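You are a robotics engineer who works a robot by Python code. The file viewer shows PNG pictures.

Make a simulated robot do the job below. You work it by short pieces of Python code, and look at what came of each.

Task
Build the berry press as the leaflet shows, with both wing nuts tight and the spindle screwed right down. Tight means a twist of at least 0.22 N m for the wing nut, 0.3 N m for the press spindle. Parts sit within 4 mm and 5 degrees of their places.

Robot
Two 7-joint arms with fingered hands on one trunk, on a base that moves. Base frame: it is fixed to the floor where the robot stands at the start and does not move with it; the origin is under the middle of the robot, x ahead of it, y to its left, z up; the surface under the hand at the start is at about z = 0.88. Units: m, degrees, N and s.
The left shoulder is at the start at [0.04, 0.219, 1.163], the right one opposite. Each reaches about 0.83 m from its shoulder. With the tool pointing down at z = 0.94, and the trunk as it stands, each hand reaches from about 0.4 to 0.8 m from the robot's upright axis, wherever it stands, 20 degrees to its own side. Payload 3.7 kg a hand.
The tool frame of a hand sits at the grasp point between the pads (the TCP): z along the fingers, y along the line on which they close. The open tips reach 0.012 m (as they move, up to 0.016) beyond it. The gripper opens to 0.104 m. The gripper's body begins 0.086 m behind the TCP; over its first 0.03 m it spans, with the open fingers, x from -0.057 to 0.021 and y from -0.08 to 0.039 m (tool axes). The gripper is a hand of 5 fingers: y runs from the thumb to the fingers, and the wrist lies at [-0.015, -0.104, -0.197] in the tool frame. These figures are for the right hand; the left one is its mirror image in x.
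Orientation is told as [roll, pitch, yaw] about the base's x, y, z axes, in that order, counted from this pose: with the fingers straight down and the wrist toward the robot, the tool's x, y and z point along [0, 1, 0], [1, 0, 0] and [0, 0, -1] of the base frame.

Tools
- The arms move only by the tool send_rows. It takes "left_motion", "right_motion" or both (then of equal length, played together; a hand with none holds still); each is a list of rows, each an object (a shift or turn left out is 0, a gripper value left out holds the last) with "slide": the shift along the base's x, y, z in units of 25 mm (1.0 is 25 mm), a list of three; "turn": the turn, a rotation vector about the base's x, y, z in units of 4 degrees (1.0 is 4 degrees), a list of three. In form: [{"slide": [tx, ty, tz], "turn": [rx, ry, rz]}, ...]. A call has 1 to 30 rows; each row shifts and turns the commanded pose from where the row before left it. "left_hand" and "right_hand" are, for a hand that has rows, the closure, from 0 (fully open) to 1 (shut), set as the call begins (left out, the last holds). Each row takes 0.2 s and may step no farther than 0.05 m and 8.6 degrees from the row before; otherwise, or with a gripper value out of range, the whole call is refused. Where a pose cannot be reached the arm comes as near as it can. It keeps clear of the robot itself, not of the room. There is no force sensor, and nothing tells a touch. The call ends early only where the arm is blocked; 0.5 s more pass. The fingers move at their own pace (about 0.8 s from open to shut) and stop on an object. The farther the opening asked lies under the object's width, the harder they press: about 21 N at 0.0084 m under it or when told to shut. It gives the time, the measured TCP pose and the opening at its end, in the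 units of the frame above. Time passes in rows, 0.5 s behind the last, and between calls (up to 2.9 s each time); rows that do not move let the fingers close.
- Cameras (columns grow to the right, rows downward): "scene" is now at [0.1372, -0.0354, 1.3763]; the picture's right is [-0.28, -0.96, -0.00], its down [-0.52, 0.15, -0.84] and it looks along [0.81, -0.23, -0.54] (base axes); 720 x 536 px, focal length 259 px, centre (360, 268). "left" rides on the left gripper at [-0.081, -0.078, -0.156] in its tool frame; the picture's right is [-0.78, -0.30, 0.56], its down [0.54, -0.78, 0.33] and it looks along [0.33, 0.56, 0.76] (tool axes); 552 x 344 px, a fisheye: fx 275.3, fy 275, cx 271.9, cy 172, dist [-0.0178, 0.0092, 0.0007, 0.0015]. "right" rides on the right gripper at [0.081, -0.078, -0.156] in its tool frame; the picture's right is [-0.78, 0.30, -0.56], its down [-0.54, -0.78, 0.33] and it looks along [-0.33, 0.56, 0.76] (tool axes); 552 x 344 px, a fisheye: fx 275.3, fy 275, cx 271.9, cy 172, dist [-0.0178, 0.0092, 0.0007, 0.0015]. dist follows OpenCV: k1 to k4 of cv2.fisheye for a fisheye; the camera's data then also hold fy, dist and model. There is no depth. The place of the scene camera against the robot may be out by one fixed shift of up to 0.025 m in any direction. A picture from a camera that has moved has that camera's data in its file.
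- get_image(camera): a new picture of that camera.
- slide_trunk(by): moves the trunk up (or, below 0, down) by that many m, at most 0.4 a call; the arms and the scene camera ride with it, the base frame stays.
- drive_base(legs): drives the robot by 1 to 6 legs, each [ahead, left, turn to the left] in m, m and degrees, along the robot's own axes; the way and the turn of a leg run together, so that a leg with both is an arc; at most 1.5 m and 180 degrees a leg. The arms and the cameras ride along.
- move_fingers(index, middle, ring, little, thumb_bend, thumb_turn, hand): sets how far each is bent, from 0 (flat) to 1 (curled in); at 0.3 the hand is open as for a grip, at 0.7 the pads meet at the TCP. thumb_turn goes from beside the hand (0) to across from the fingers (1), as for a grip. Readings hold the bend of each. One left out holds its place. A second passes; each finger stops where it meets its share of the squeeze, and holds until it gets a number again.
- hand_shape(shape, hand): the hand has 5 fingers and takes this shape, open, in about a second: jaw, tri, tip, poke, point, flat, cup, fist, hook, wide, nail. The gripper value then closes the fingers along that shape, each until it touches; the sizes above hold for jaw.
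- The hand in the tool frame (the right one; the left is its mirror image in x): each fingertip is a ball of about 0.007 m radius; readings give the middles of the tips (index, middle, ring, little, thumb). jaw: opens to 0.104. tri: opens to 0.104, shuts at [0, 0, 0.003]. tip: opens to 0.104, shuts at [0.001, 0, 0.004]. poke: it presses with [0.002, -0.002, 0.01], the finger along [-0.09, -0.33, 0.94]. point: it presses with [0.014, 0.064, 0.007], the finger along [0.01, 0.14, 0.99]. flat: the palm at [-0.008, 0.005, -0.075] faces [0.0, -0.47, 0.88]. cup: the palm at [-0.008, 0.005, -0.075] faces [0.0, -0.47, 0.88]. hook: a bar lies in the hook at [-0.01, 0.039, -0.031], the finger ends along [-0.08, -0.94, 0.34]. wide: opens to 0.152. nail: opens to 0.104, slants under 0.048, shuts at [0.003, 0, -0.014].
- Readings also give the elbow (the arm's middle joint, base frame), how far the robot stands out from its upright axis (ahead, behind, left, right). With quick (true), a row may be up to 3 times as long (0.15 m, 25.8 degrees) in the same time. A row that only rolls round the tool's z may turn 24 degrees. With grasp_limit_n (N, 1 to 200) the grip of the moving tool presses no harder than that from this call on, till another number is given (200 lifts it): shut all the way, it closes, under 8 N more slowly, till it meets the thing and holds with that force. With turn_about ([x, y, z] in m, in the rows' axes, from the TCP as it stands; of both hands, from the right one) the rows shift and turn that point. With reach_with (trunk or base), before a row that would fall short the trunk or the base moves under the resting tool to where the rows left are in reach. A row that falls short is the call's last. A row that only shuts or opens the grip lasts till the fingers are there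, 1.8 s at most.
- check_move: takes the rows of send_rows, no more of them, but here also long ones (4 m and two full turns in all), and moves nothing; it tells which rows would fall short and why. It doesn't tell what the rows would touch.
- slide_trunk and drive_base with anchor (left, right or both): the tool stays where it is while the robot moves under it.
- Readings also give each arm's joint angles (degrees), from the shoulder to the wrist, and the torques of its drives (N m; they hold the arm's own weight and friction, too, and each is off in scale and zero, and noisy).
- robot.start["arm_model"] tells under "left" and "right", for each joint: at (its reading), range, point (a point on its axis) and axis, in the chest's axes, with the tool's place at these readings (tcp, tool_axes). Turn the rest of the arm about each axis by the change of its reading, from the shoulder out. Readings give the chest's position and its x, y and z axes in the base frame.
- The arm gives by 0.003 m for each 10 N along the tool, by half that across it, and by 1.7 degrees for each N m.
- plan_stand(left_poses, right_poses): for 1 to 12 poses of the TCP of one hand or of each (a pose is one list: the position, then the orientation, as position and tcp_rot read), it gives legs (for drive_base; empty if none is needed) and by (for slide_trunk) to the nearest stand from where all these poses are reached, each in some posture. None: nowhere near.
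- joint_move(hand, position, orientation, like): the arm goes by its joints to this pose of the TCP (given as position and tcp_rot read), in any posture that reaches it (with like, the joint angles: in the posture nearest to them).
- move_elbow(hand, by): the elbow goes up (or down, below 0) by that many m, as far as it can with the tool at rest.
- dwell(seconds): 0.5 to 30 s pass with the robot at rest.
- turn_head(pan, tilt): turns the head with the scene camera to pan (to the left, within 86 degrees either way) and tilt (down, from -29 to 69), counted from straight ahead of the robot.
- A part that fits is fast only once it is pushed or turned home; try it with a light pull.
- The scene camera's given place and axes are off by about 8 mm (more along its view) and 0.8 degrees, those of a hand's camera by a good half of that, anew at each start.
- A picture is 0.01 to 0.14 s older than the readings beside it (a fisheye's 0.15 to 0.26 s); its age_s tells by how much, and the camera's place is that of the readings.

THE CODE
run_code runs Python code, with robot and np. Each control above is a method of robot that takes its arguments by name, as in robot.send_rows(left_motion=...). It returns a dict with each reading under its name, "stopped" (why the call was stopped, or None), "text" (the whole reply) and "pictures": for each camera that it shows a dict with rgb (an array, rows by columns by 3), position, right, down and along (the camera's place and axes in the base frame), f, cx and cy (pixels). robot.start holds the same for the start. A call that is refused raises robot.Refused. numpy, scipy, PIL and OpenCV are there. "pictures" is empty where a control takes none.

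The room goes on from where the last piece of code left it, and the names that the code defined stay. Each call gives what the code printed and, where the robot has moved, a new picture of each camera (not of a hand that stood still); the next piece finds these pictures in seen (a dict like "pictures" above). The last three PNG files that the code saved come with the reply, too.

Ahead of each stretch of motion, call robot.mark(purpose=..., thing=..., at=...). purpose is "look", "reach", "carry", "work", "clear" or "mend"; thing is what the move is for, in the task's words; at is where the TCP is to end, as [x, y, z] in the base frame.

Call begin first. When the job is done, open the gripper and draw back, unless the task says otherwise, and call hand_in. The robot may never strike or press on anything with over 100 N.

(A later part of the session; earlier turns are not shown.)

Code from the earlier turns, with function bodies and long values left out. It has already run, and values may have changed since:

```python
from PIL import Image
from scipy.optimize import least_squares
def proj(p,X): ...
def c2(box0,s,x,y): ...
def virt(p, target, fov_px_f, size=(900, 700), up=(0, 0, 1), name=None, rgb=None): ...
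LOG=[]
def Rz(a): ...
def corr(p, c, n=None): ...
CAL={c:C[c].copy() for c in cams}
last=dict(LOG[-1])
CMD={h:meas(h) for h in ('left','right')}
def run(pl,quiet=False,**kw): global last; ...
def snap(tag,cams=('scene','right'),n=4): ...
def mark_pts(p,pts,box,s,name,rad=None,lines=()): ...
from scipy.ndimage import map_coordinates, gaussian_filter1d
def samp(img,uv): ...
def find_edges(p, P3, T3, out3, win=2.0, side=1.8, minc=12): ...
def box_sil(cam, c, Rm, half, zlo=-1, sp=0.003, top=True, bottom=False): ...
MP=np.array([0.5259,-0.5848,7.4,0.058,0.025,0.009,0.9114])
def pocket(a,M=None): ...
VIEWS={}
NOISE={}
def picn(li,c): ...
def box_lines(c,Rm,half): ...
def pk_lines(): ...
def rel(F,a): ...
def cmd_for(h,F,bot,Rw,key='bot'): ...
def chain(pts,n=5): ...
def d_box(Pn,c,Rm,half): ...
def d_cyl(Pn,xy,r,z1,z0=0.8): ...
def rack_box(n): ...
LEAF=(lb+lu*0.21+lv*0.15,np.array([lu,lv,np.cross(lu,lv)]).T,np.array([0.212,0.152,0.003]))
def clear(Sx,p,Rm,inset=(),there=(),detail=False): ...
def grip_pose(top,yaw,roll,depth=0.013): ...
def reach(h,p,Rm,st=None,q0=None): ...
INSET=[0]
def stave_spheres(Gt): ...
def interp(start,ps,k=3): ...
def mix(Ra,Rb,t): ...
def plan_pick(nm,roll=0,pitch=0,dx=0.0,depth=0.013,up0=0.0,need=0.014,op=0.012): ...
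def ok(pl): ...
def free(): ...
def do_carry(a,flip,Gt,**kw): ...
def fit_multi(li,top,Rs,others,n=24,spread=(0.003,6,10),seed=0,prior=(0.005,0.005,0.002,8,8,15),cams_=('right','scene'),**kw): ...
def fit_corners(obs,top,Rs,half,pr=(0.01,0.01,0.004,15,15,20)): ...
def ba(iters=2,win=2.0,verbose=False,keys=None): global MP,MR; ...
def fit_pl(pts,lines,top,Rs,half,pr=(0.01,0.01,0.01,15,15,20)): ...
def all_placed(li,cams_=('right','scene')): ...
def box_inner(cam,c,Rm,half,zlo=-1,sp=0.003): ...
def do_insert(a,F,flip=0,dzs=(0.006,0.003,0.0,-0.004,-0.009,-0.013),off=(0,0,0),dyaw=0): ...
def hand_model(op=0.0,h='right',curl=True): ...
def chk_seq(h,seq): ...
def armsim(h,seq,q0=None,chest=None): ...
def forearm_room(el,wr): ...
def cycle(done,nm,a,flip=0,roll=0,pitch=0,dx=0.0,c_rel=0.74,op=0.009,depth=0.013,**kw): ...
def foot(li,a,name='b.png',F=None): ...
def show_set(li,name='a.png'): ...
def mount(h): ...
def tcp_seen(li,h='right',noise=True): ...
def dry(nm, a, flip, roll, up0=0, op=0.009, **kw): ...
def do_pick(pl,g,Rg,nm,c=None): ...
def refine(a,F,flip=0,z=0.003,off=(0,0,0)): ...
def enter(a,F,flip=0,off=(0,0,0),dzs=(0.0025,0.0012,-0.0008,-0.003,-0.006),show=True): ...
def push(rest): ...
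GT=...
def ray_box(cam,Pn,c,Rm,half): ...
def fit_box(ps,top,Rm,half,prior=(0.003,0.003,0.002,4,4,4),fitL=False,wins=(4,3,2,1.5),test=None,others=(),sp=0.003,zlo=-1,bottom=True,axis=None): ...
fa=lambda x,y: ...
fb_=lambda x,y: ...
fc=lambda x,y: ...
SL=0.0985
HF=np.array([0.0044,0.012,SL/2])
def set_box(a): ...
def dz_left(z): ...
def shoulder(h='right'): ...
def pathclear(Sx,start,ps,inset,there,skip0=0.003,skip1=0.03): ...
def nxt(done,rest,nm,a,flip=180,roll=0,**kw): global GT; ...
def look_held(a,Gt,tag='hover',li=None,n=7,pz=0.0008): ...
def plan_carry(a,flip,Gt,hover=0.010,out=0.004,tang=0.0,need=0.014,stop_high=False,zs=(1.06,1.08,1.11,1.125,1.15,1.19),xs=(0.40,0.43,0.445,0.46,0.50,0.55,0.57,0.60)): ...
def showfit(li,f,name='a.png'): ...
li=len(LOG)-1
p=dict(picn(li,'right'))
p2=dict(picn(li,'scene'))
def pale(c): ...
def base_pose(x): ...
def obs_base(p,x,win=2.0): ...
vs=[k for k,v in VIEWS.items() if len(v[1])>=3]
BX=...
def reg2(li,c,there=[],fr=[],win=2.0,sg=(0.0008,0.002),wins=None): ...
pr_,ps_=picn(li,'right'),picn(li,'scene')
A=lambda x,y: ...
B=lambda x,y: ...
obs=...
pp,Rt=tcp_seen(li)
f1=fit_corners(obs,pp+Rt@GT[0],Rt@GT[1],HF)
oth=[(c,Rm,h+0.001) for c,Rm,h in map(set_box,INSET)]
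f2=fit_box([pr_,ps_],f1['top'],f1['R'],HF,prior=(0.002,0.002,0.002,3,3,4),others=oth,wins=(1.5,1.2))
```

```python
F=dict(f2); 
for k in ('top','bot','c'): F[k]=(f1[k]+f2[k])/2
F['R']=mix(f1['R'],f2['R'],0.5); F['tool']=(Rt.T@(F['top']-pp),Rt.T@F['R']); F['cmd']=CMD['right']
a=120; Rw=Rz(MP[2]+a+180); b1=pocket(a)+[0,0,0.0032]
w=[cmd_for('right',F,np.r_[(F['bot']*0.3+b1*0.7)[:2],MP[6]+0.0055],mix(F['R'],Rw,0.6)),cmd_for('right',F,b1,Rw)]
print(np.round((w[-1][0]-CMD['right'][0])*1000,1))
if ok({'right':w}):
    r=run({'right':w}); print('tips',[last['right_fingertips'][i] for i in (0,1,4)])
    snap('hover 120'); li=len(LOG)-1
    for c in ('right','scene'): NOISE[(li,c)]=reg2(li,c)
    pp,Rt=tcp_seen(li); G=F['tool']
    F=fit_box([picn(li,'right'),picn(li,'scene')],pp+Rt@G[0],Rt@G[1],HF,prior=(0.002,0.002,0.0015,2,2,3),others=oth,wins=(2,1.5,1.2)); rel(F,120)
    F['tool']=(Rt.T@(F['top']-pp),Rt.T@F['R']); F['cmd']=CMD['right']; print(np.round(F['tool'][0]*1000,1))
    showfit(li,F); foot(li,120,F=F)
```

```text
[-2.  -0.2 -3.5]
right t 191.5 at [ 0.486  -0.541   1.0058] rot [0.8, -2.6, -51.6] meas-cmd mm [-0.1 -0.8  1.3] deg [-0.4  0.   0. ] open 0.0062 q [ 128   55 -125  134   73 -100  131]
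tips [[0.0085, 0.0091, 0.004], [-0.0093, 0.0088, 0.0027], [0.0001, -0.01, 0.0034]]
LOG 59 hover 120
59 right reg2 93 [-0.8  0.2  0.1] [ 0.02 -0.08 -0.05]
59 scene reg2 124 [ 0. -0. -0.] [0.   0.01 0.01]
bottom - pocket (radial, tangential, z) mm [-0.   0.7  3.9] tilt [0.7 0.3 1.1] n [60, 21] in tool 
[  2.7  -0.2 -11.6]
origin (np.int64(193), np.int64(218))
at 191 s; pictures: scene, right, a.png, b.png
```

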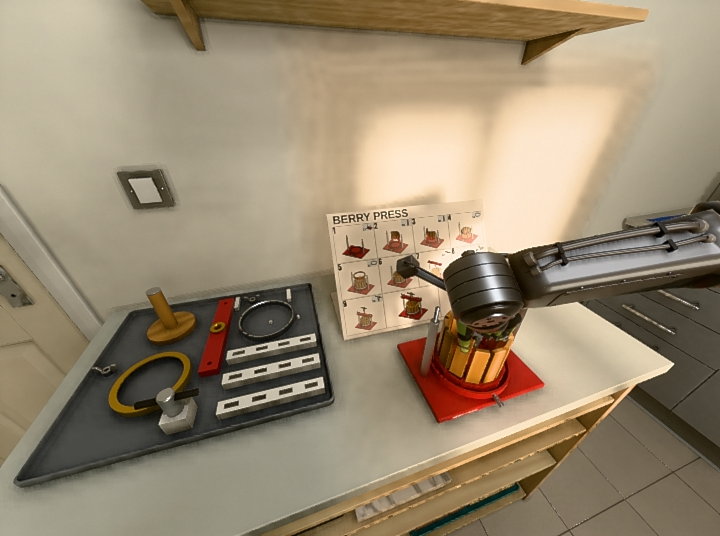

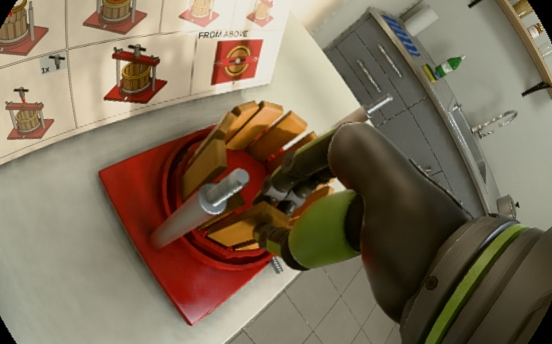

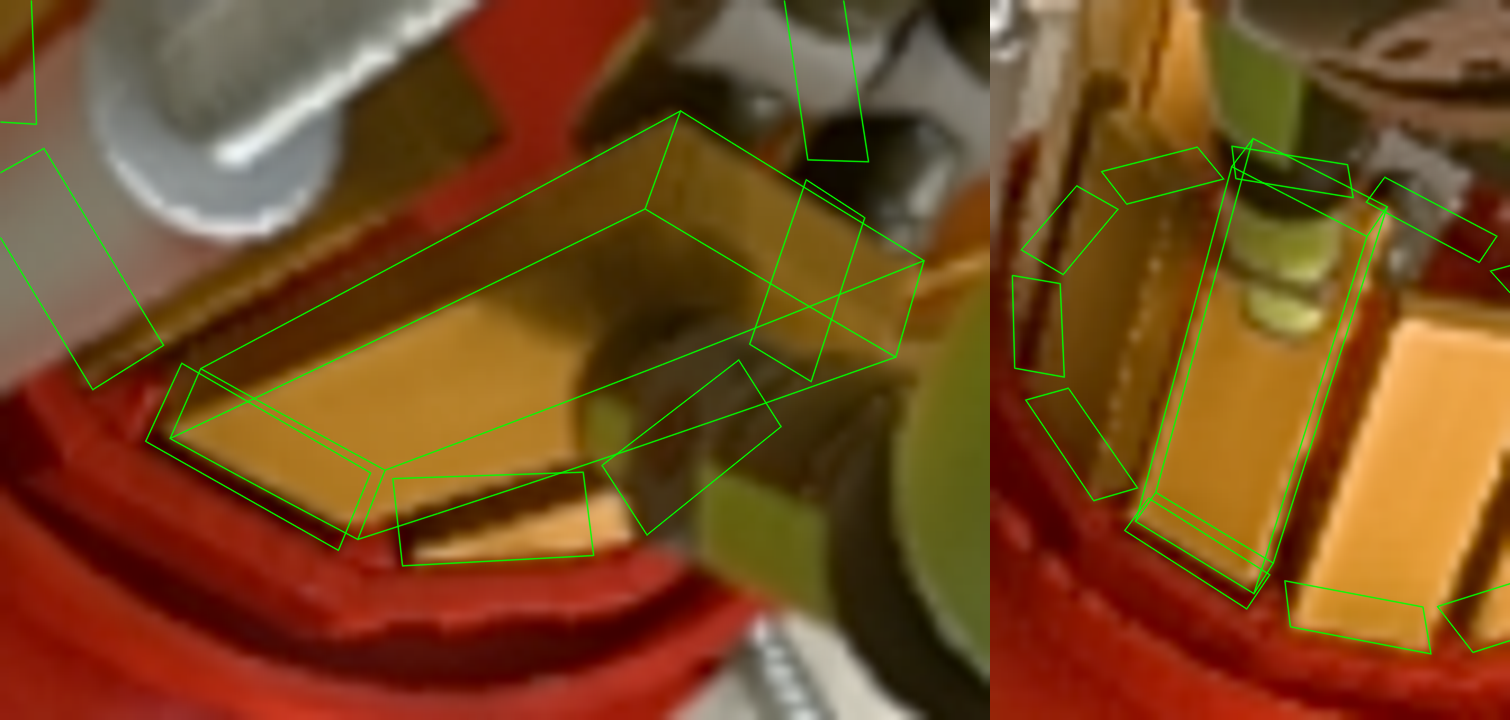

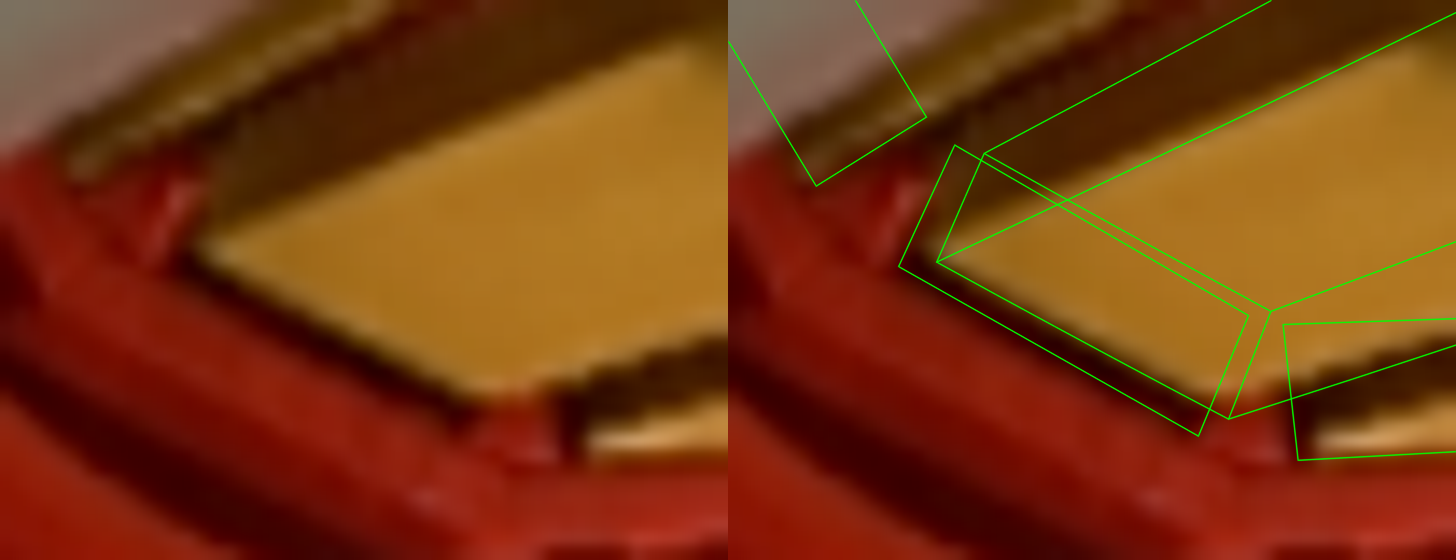

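```python
def enter2(a,F,flip,off,dzs):
    Rw=mix(F['R'],Rz(MP[2]+a+flip),0.7); o=Rz(MP[2]+a)@np.array(off,float); li0=len(LOG)-1
    w=[cmd_for('right',F,pocket(a)+o+[0,0,dz],Rw) for dz in dzs]
    assert np.linalg.norm(w[0][0]-CMD['right'][0])<0.012 and np.allclose(F['cmd'][0],CMD['right'][0])
    if not ok({'right':w}): return None
    r=run({'right':w}); print('tips',[last['right_fingertips'][i] for i in (0,1,4)])
    snap('in %d'%a); li=len(LOG)-1
    for c in ('right','scene'): NOISE[(li,c)]=reg2(li,c)
    ims=[]; pp,Rt=tcp_seen(li); t,Rs=pp+Rt@F['tool'][0],Rt@F['tool'][1]; ln=box_lines(t-Rs[:,2]*SL/2,Rs,HF)[4:]+pk_lines()
    print('foot if it did not slip',np.round(Rz(MP[2]+a).T@(t-Rs[:,2]*SL-pocket(a))*1000,1))
    for l,ll in ((li0,[]),(li,[])):
        p=dict(picn(l,'right')); p['rgb']=(255*(p['rgb']/255.)**(1/1.4)).astype(np.uint8); ims.append(mark_pts(p,[],(195,180,305,280),6,None,lines=ll))
    p=picn(li,'scene'); u,v=np.round(proj(p,set_box(a)[0])[0]).astype(int); ims.append(mark_pts(p,[],(u-26,v-35,u+26,v+40),8,None,lines=ln))
    Image.fromarray(np.hstack(ims)).save('a.png')
enter2(120,F,180,(0.0001,0.0004,0),(0.0026,0.001,-0.0012,-0.004,-0.007))
```

```text
right t 192.7 at [ 0.4845 -0.5425  0.9933] rot [1.5, -2.2, -52.5] meas-cmd mm [-1.3 -1.9 -0.3] deg [-0.1  0.  -0.1] open 0.0062 q [ 126   56 -125  135   71  -99  133]
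tips [[0.0085, 0.0091, 0.004], [-0.0093, 0.0088, 0.0027], [0.0001, -0.01, 0.0034]]
LOG 60 in 120
60 right reg2 91 [-0.  -0.1 -1.2] [ 0.04 -0.03 -0.04]
60 scene reg2 121 [ 0. -0.  0.] [0.   0.   0.01]
foot if it did not slip [-0.2 -0.  -6.4]
at 193 s; pictures: scene, right, a.png
```

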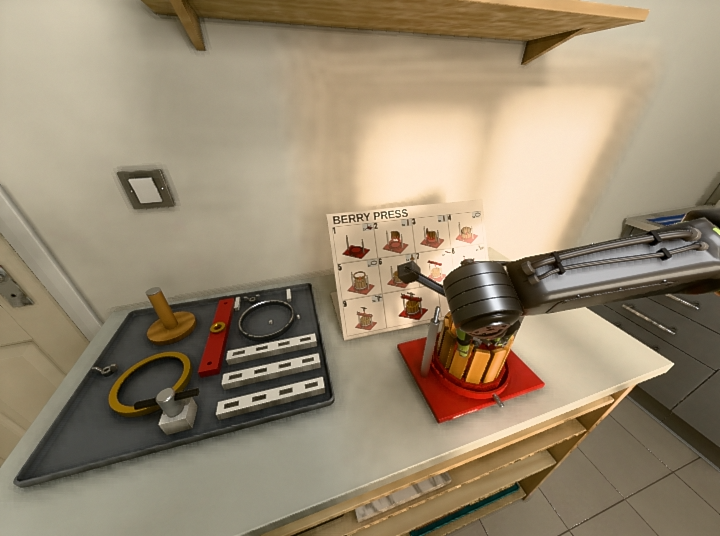

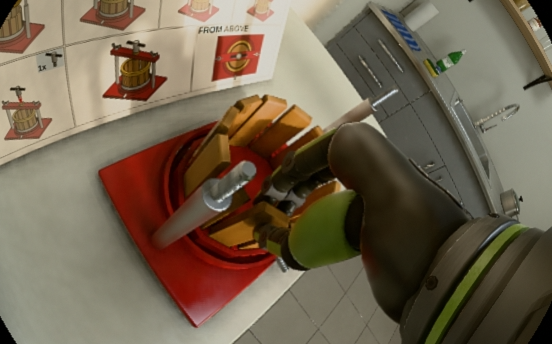

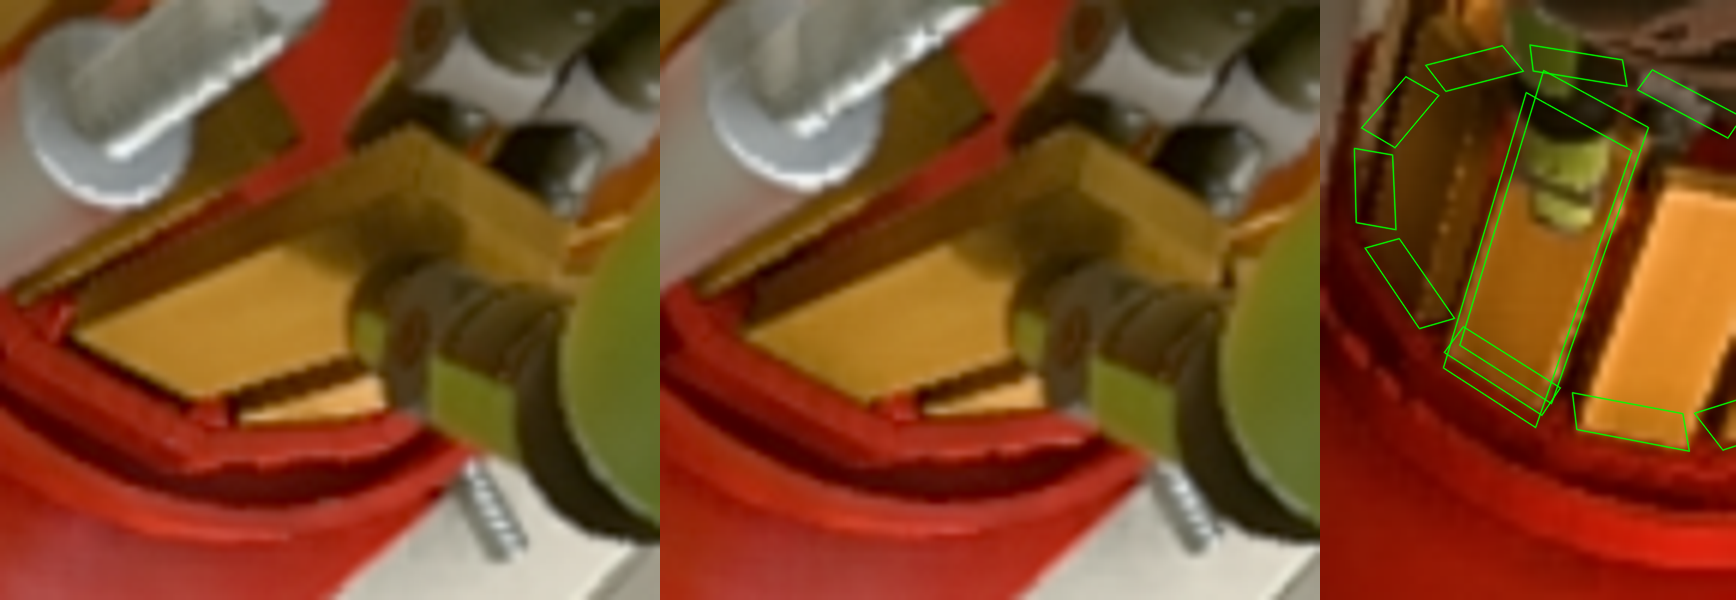

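```python
def gam(p,g=1.4):
    p=dict(p); p['rgb']=(255*(p['rgb']/255.)**(1/g)).astype(np.uint8); return p
def inview(p,P,m=10):
    d=(np.array(P)-p['position']); 
    if d@p['along']<0.02: return False
    u,v=proj(p,P)[0]; H,W=p['rgb'].shape[:2]; return m<u<W-m and m<v<H-m
parts=dict(hoop=(0.741,-0.15,0.895),ring=(0.596,0.04,0.895),plate=(0.748,0.081,0.94),beam=(0.709,-0.04,0.9),nutF=(0.824,-0.098,0.892),nutN=(0.634,0.162,0.892),spindle=(0.502,-0.031,0.94))
for k,P in parts.items():
    print(k,[(i,c,round(float(np.linalg.norm(np.array(P)-picn(i,c)['position'])),2)) for i,L in enumerate(LOG) for c in L['pics'] if c!='scene' and inview(picn(i,c),P)])
ims=[virt(gam(picn(i,'right')),parts['hoop'],1100,(640,480))['rgb'] for i in (2,3,11,14,29,57)]
Image.fromarray(np.vstack([np.hstack(ims[:3]),np.hstack(ims[3:])])).save('a.png')
```

```text
hoop [(0, 'right', 0.68), (0, 'left', 0.46), (1, 'left', 0.43), (1, 'right', 0.73), (2, 'left', 0.62), (2, 'right', 0.35), (3, 'right', 0.31), (4, 'right', 0.31), (11, 'right', 0.31), (14, 'right', 0.32), (21, 'right', 0.32), (22, 'right', 0.32), (25, 'right', 0.42), (26, 'right', 0.63), (27, 'right', 0.58), (28, 'right', 0.57), (29, 'right', 0.34), (30, 'right', 0.59), (31, 'right', 0.58), (32, 'right', 0.59), (33, 'right', 0.58), (34, 'right', 0.58), (35, 'right', 0.58), (36, 'right', 0.61), (37, 'right', 0.41), (41, 'right', 0.33), (42, 'right', 0.69), (43, 'right', 0.69), (44, 'right', 0.68), (45, 'right', 0.4), (50, 'right', 0.36), (53, 'right', 0.42), (57, 'right', 0.37)]
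ring [(0, 'right', 0.66), (0, 'left', 0.39), (1, 'left', 0.48), (2, 'left', 0.48), (11, 'right', 0.29), (14, 'right', 0.27), (25, 'right', 0.44), (26, 'right', 0.76), (27, 'right', 0.71), (28, 'right', 0.71), (29, 'right', 0.26), (37, 'right', 0.41), (45, 'right', 0.32), (50, 'right', 0.29), (53, 'right', 0.31), (57, 'right', 0.28)]
plate [(0, 'left', 0.44), (1, 'left', 0.53), (2, 'left', 0.54), (25, 'right', 0.52), (26, 'right', 0.8), (27, 'right', 0.76), (28, 'right', 0.76), (29, 'right', 0.31), (37, 'right', 0.49)]
beam [(0, 'right', 0.69), (0, 'left', 0.43), (1, 'left', 0.46), (2, 'left', 0.56), (2, 'right', 0.35), (3, 'right', 0.31), (4, 'right', 0.31), (11, 'right', 0.3), (14, 'right', 0.29), (25, 'right', 0.44), (26, 'right', 0.7), (27, 'right', 0.66), (28, 'right', 0.65), (29, 'right', 0.29), (30, 'right', 0.66), (31, 'right', 0.65), (32, 'right', 0.66), (36, 'right', 0.68), (37, 'right', 0.42), (45, 'right', 0.37), (50, 'right', 0.33), (53, 'right', 0.37), (57, 'right', 0.33)]
nutF [(0, 'right', 0.76), (0, 'left', 0.51), (1, 'left', 0.5), (2, 'left', 0.66), (2, 'right', 0.41), (3, 'right', 0.37), (4, 'right', 0.37), (11, 'right', 0.37), (14, 'right', 0.37), (25, 'right', 0.5), (26, 'right', 0.7), (27, 'right', 0.65), (28, 'right', 0.65), (29, 'right', 0.38), (30, 'right', 0.68), (31, 'right', 0.67), (32, 'right', 0.67), (33, 'right', 0.66), (34, 'right', 0.67), (35, 'right', 0.67), (36, 'right', 0.7), (37, 'right', 0.48), (41, 'right', 0.4), (42, 'right', 0.78), (43, 'right', 0.78), (44, 'right', 0.77), (45, 'right', 0.47), (50, 'right', 0.42), (53, 'right', 0.48), (57, 'right', 0.43)]
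nutN [(0, 'left', 0.45), (1, 'left', 0.58), (2, 'left', 0.5), (14, 'right', 0.35), (25, 'right', 0.55), (26, 'right', 0.87), (27, 'right', 0.83), (28, 'right', 0.83), (29, 'right', 0.32), (37, 'right', 0.51), (50, 'right', 0.38), (57, 'right', 0.35)]
spindle [(0, 'right', 0.55), (0, 'left', 0.31), (2, 'left', 0.42), (14, 'right', 0.2), (25, 'right', 0.34), (26, 'right', 0.67), (27, 'right', 0.63), (28, 'right', 0.63), (29, 'right', 0.2), (37, 'right', 0.3), (45, 'right', 0.22), (50, 'right', 0.2), (53, 'right', 0.21), (57, 'right', 0.2)]
at 193 s; pictures: a.png
```

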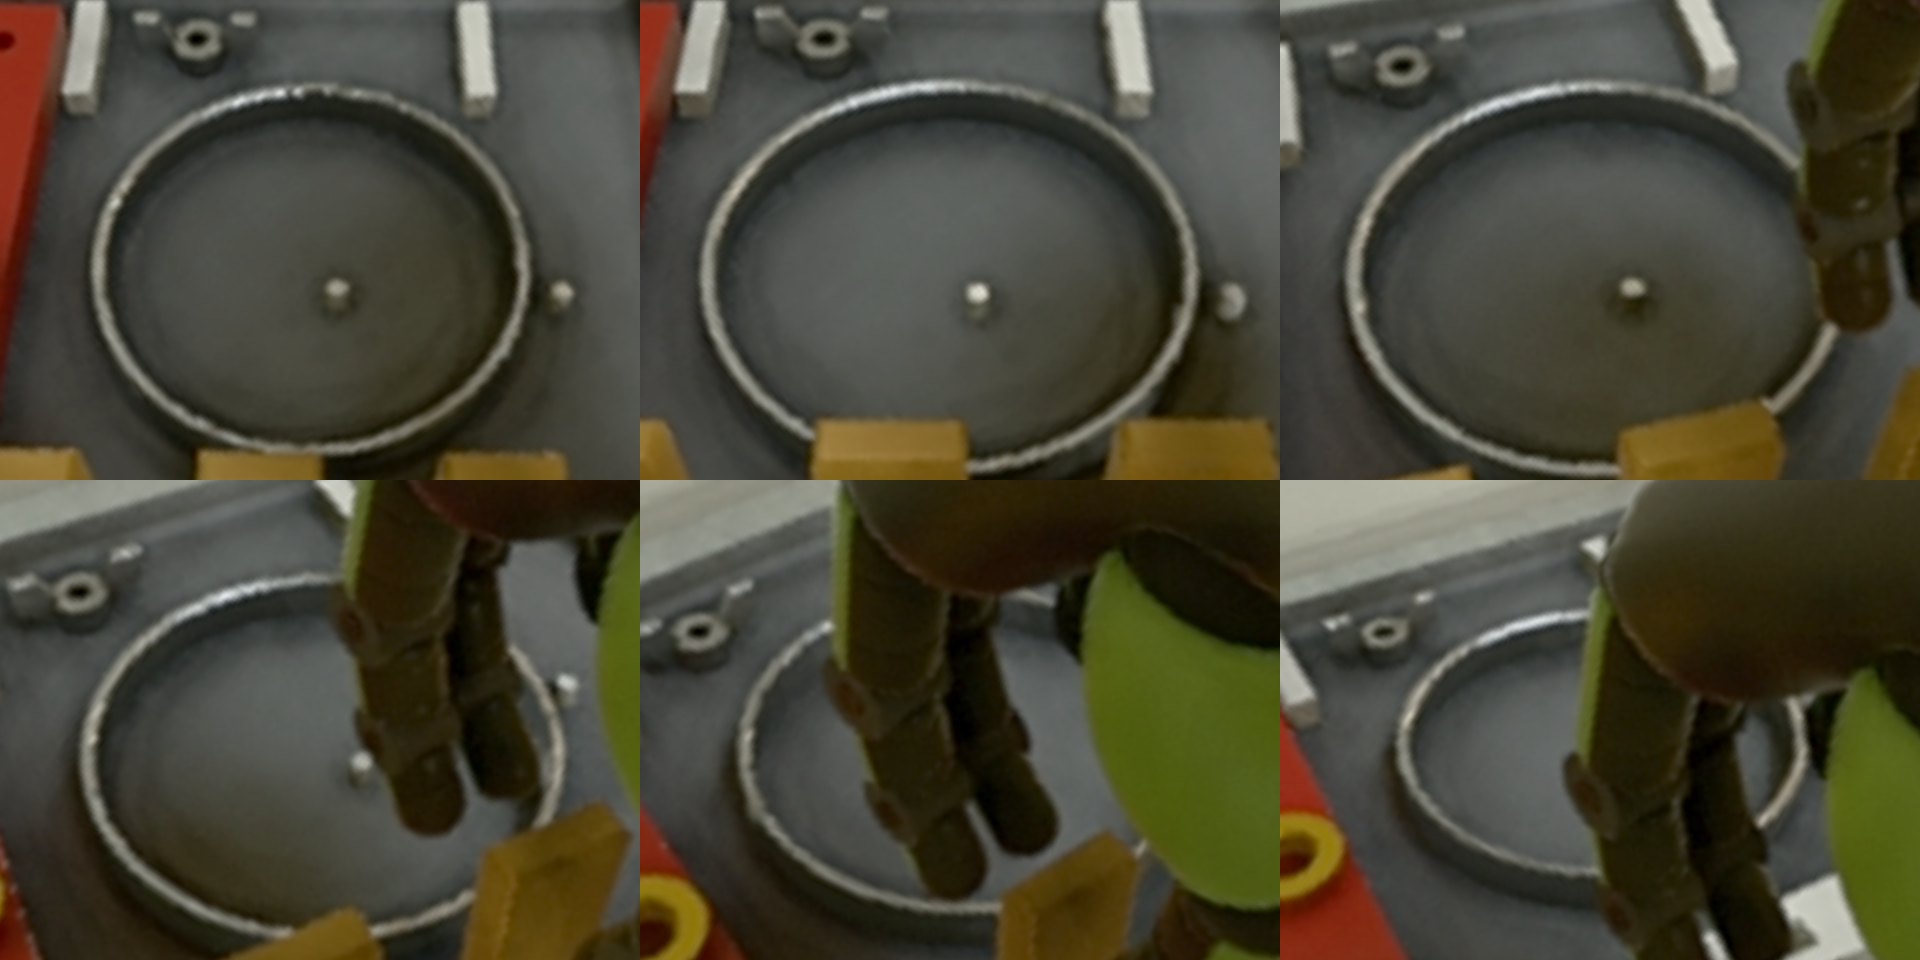

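```python
def circ3(c,r,th,Rm=None):
    Rm=np.eye(3) if Rm is None else Rm
    e=np.c_[np.cos(th),np.sin(th),0*th]@Rm.T; t=np.c_[-np.sin(th),np.cos(th),0*th]@Rm.T
    return np.array(c)+r*e,t,e
def ridge(p,P3,T3,out3,win=3,minc=25):
    img=p['rgb'].astype(np.float32); uv=proj(p,P3); t=proj(p,P3+T3*1e-4)-uv; t/=np.linalg.norm(t,axis=1)[:,None]+1e-12
    nn=np.c_[-t[:,1],t[:,0]]; nn*=np.sign(np.sum((proj(p,P3+out3*1e-4)-uv)*nn,1))[:,None]
    s=np.arange(-win-4,win+4.01,0.125); pr=np.mean([samp(img,uv[:,None]+s[None,:,None]*nn[:,None]+a*t[:,None]) for a in (-0.7,0,0.7)],0)
    g=gaussian_filter1d(pr.mean(2),4,axis=1); i=np.where((np.abs(s)<=win)[None],g,-1).argmax(1); ar=np.arange(len(uv))
    con=g[ar,i]-np.maximum(g[ar,i-28],g[ar,i+28]); col=pr[ar,i]; H,W=img.shape[:2]
    okk=(con>minc)&(col[:,2]>0.7*col[:,0])&(g[ar,i]>=g[ar,i-1])&(g[ar,i]>=g[ar,i+1])&(uv[:,0]>6)&(uv[:,0]<W-6)&(uv[:,1]>6)&(uv[:,1]<H-6)
    return uv+s[i][:,None]*nn,nn,okk
th=np.radians(np.arange(0,360,4.)); x=np.array([0.741,-0.15,0.896,0.066])
vs=[(2,'right'),(3,'right'),(4,'right'),(11,'right'),(14,'right'),(29,'right'),(57,'right'),(25,'right'),(37,'right'),(45,'right'),(50,'right'),(53,'right'),(0,'left'),(1,'left'),(52,'scene'),(0,'scene'),(58,'scene')]
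for win in (5,3,2,1.5):
    E=[]
    for k in vs:
        p=picn(*k); tg,nn,o=ridge(p,*circ3(x[:3],x[3],th),win if k[1]!='scene' else min(win,2)); E.append((p,th[o],tg[o],nn[o]))
    def rs(x):
        rr=np.concatenate([np.sum((proj(p,circ3(x[:3],x[3],t)[0])-tg)*nn,1) for p,t,tg,nn in E if len(t)]); return np.sign(rr)*np.sqrt(np.log1p((rr/max(0.5,win/3))**2))
    s=least_squares(rs,x,x_scale=0.001); x=s.x; print(np.round(x,4),[len(e[1]) for e in E],np.median(np.abs(s.fun)))
HOOP0=x.copy()
def show_on(vs,target,lines,f=1500,size=(640,480),name='a.png',g=1.4,cols=3):
    ims=[]
    for k in vs:
        p=picn(*k); d=np.linalg.norm(np.array(target)-p['position']); q=virt(gam(p,g),target,f*d/0.33,size); ims.append(mark_pts(q,[],(0,0)+tuple(size),1,None,lines=lines))
    while len(ims)%cols: ims.append(ims[0]*0)
    Image.fromarray(np.vstack([np.hstack(ims[i:i+cols]) for i in range(0,len(ims),cols)])).save(name)
tt=np.radians(np.arange(0,361,4.))
show_on([(2,'right'),(3,'right'),(57,'right'),(0,'left'),(1,'left'),(58,'scene')],x[:3],[circ3(x[:3],x[3]+0.0018,tt)[0],circ3(x[:3],x[3]-0.0018,tt)[0],circ3([x[0],x[1],0.884],x[3]+0.0018,tt)[0]],f=1400)
```

```text
[ 0.7339 -0.1479  0.8993  0.0653] [81, 69, 73, 65, 63, 41, 48, 49, 63, 45, 51, 32, 66, 72, 52, 34, 55] 0.1190967689814026
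[ 0.7339 -0.1479  0.8993  0.0654] [78, 77, 77, 67, 63, 41, 48, 52, 63, 45, 51, 29, 64, 72, 54, 33, 55] 0.18582418696230368
[ 0.7339 -0.1479  0.8993  0.0654] [78, 78, 77, 66, 63, 41, 48, 52, 61, 43, 51, 29, 64, 72, 54, 33, 55] 0.2007309054851909
[ 0.7339 -0.1479  0.8993  0.0654] [78, 78, 77, 66, 63, 41, 48, 52, 61, 43, 51, 29, 64, 72, 54, 33, 55] 0.2576923797326844
at 193 s; pictures: a.png
```

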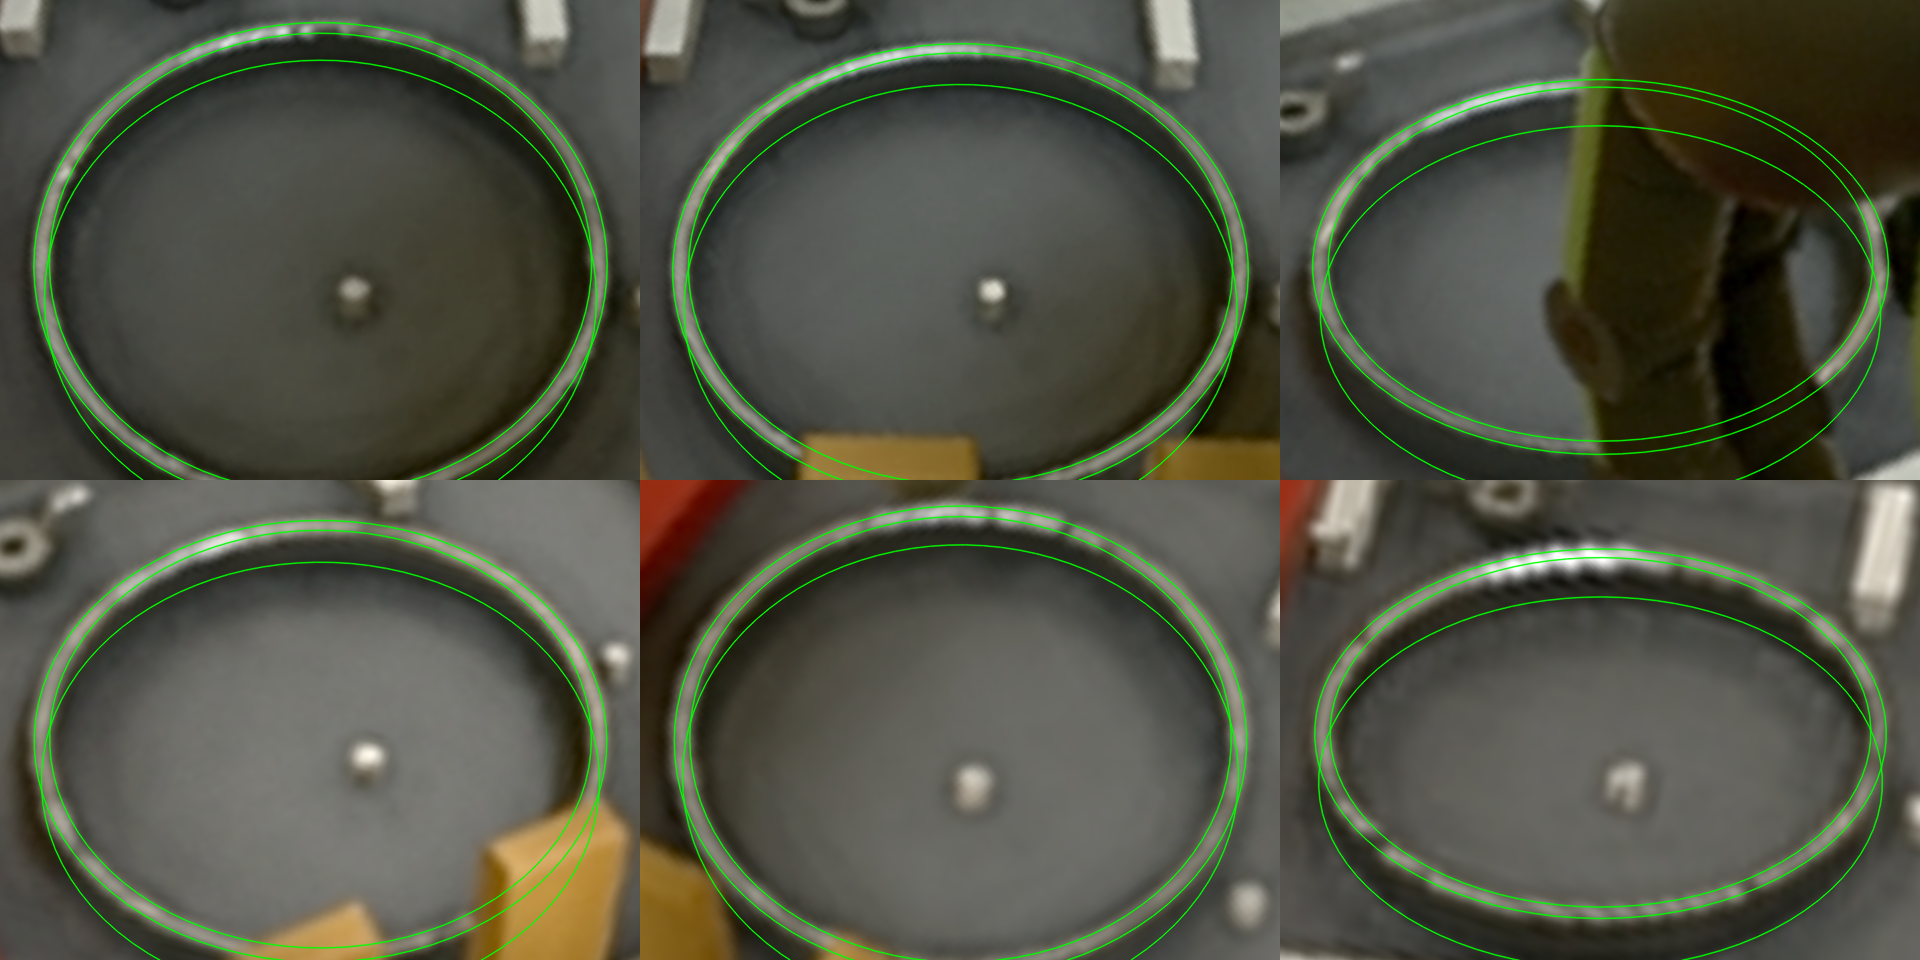

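```python
print(LEAF)
cands=[(i,c) for i,L in enumerate(LOG) for c in L['pics'] if c=='right' and inview(picn(i,c),(0.745,-0.66,1.07),25)]
print([(i,round(float(np.linalg.norm(picn(i,c)['position']-[0.745,-0.66,1.07])),2)) for i,c in cands])
cands=[(i,c) for i,L in enumerate(LOG) for c in L['pics'] if c=='right' and inview(picn(i,c),(0.70,-0.40,1.0),25)]
print([(i,round(float(np.linalg.norm(picn(i,c)['position']-[0.70,-0.40,1.0])),2)) for i,c in cands])
show_on([(11,'right'),(14,'right'),(29,'right'),(57,'right'),(0,'left'),(58,'scene')],(0.592,0.042,0.895),[],f=1300,name='a.png')
show_on([(56,'right'),(60,'right'),(52,'right'),(54,'right')],(0.68,-0.55,0.94),[],f=1500,size=(950,600),name='b.png',g=1.0,cols=2)
```

```text
(array([ 0.7316, -0.5394,  1.0144]), array([[ 0.093 ,  0.4808, -0.8719],
       [-0.9957,  0.0449, -0.0814],
       [ 0.    ,  0.8757,  0.4829]]), array([0.212, 0.152, 0.003]))
[(0, 0.67), (1, 0.49), (2, 0.54), (3, 0.53), (4, 0.53), (5, 0.32), (6, 0.31), (7, 0.31), (8, 0.31), (9, 0.3), (10, 0.32), (11, 0.57), (12, 0.33), (13, 0.33), (14, 0.62), (15, 0.28), (21, 0.6), (22, 0.6), (29, 0.67), (38, 0.29), (39, 0.29), (40, 0.29), (41, 0.64), (42, 0.41), (43, 0.41), (44, 0.41), (45, 0.66), (46, 0.4), (47, 0.4), (48, 0.4), (49, 0.4), (50, 0.64), (51, 0.41), (52, 0.41), (53, 0.7), (57, 0.68)]
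[(0, 0.58), (1, 0.52), (2, 0.33), (3, 0.31), (4, 0.3), (5, 0.3), (10, 0.31), (11, 0.34), (12, 0.32), (13, 0.32), (14, 0.38), (15, 0.26), (21, 0.36), (22, 0.36), (25, 0.32), (26, 0.38), (27, 0.32), (28, 0.31), (29, 0.43), (30, 0.36), (31, 0.35), (32, 0.36), (33, 0.35), (34, 0.36), (35, 0.36), (36, 0.38), (37, 0.34), (41, 0.4), (42, 0.46), (43, 0.46), (44, 0.46), (45, 0.44), (46, 0.43), (48, 0.44), (50, 0.41), (53, 0.47), (57, 0.45)]
at 193 s; pictures: a.png, b.png
```

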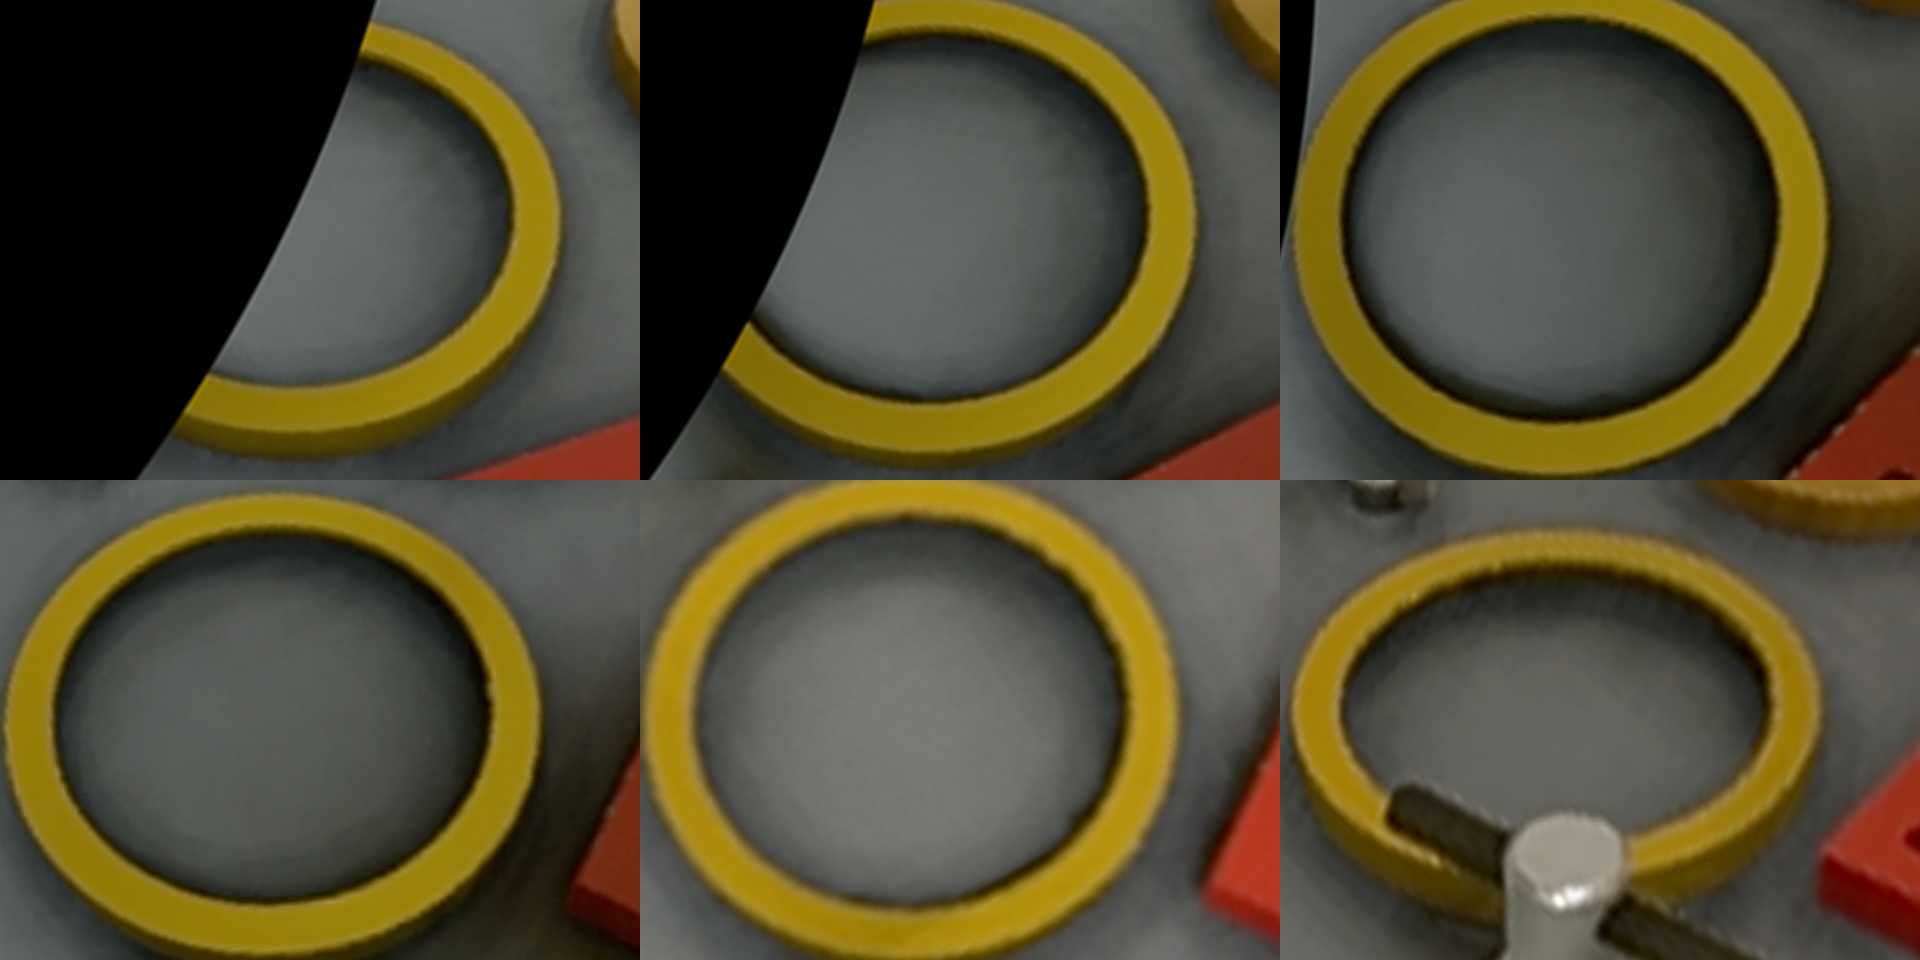

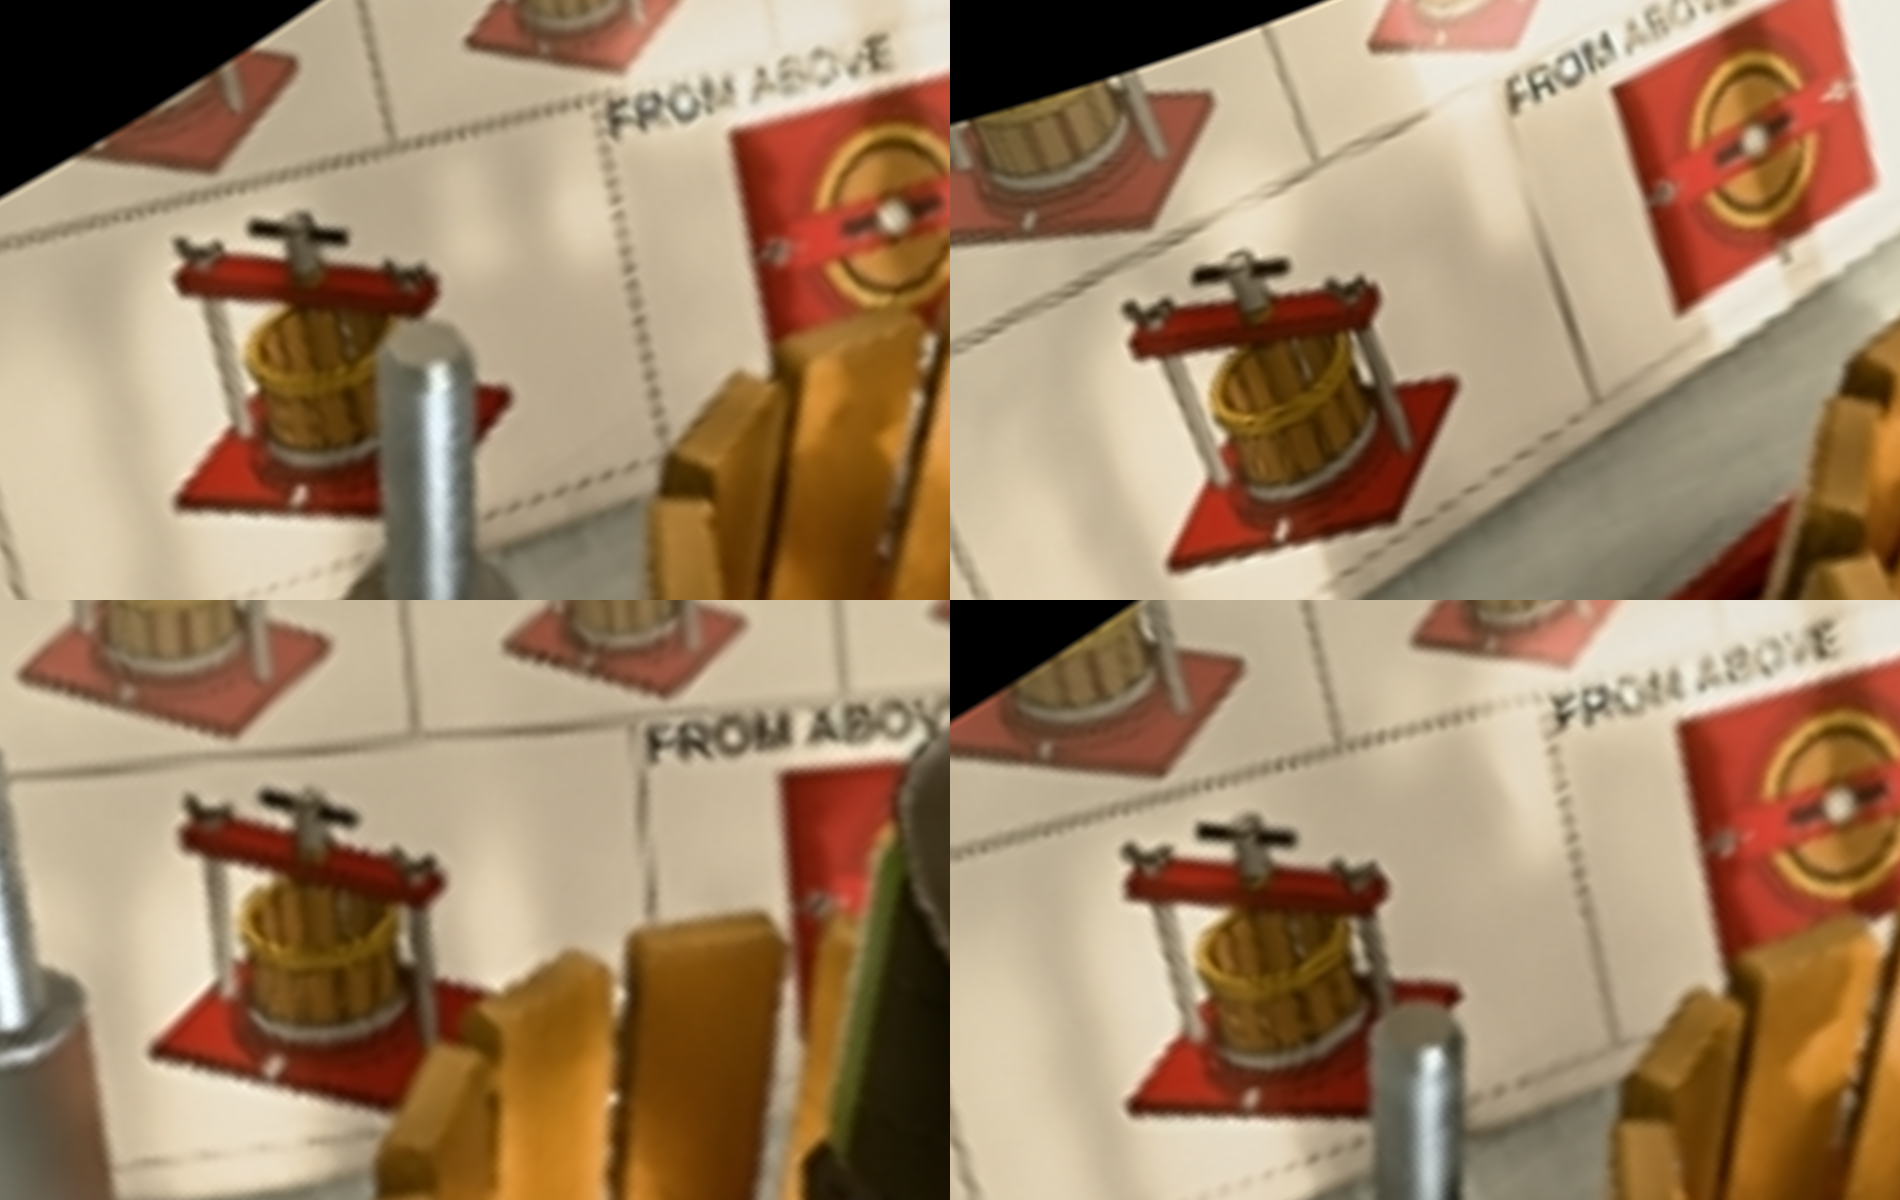

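```python
def yellow(c):
    r,g,b=c[...,0]+1e-6,c[...,1],c[...,2]; return (g/r>0.68)&(g/r<1.02)&(b/r<0.42)&(r>45)
def greyish(c):
    r,g,b=c[...,0]+1e-6,c[...,1],c[...,2]; return (b/r>0.6)|(c.sum(-1)<60)
def fit_circles(vs,x,model,scale,wins=(5,3,2,1.5),prior=None,verbose=True):
    # model(x) -> list of (centre, r, Rm, sign of outward, select(p,P,e), test(ci,co))
    th=np.radians(np.arange(0,360,4.)); x=np.array(x,float); x0=x.copy(); ps=[picn(*k) if isinstance(k,tuple) else k for k in vs]
    for win in wins:
        E=[]
        for p in ps:
            for j,(c,r,Rm,sg,sel,test) in enumerate(model(x)):
                P,t,e=circ3(c,r,th,Rm); k=sel(p,P,e)&((P-p['position'])@p['along']>0.02)
                if not k.any(): continue
                tg,nn,ci,co,o=find_edges(p,P[k],t[k],e[k]*sg,win if p.get('model') else min(win,2.5),minc=10,side=1.6); o&=test(ci,co)
                if o.any(): E.append((p,j,th[k][o],tg[o],nn[o]))
        def rs(x):
            M=model(x); rr=np.concatenate([np.sum((proj(p,circ3(M[j][0],M[j][1],t,M[j][2])[0])-tg)*nn,1) for p,j,t,tg,nn in E]); rr=np.sign(rr)*np.sqrt(np.log1p((rr/max(0.5,win/3))**2))
            return rr if prior is None else np.r_[rr,(x-x0)/np.array(prior)]
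        s=least_squares(rs,x,x_scale=scale); x=s.x
    if verbose: print(np.round(x,4),'n',[sum(len(e[2]) for e in E if e[1]==j) for j in range(len(model(x)))],'med',round(float(np.median(np.abs(s.fun))),2),'sd',np.round(np.sqrt(np.diag(np.linalg.pinv(s.jac.T@s.jac))),5))
    return x
far=lambda p,P,e:np.sum((p['position']-P)*e,1)<-0.003
near=lambda p,P,e:np.sum((p['position']-P)*e,1)>0.003
yt=lambda ci,co:yellow(ci)&greyish(co)
I3=np.eye(3)
def ringm(x): return [((x[0],x[1],x[2]),x[3],I3,1,far,yt),((x[0],x[1],x[2]),x[4],I3,-1,near,yt),((x[0],x[1],x[5]),x[3],I3,1,near,yt),((x[0],x[1],x[6]),x[4],I3,-1,far,yt)]
vs=[(11,'right'),(14,'right'),(29,'right'),(57,'right'),(25,'right'),(37,'right'),(45,'right'),(50,'right'),(53,'right'),(0,'left'),(1,'left'),(2,'left'),(52,'scene'),(0,'scene'),(58,'scene')]
RING0=fit_circles(vs,[0.59,0.055,0.899,0.068,0.056,0.885,0.896],ringm,0.001,wins=(8,6,4,3,2,1.5))
x=RING0
show_on([(14,'right'),(29,'right'),(57,'right'),(53,'right'),(0,'left'),(58,'scene')],x[:3],[circ3(c,r,tt)[0] for c,r,*_ in ringm(x)],f=1300,name='a.png')
show_on([(29,'right'),(37,'right'),(0,'left'),(1,'left'),(0,'scene'),(58,'scene')],(0.745,0.083,0.94),[],f=1100,name='b.png')
show_on([(14,'right'),(29,'right'),(57,'right'),(53,'right'),(0,'left'),(58,'scene')],(0.50,-0.031,0.93),[],f=1300,name='c.png')
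```

```text
[0.5891 0.0548 0.8986 0.0671 0.0556 0.898  0.8978] n [659, 376, 106, 625] med 0.35 sd [0.     0.0001 0.0001 0.0001 0.     0.0004 0.0001]
at 193 s; pictures: a.png, b.png, c.png
```

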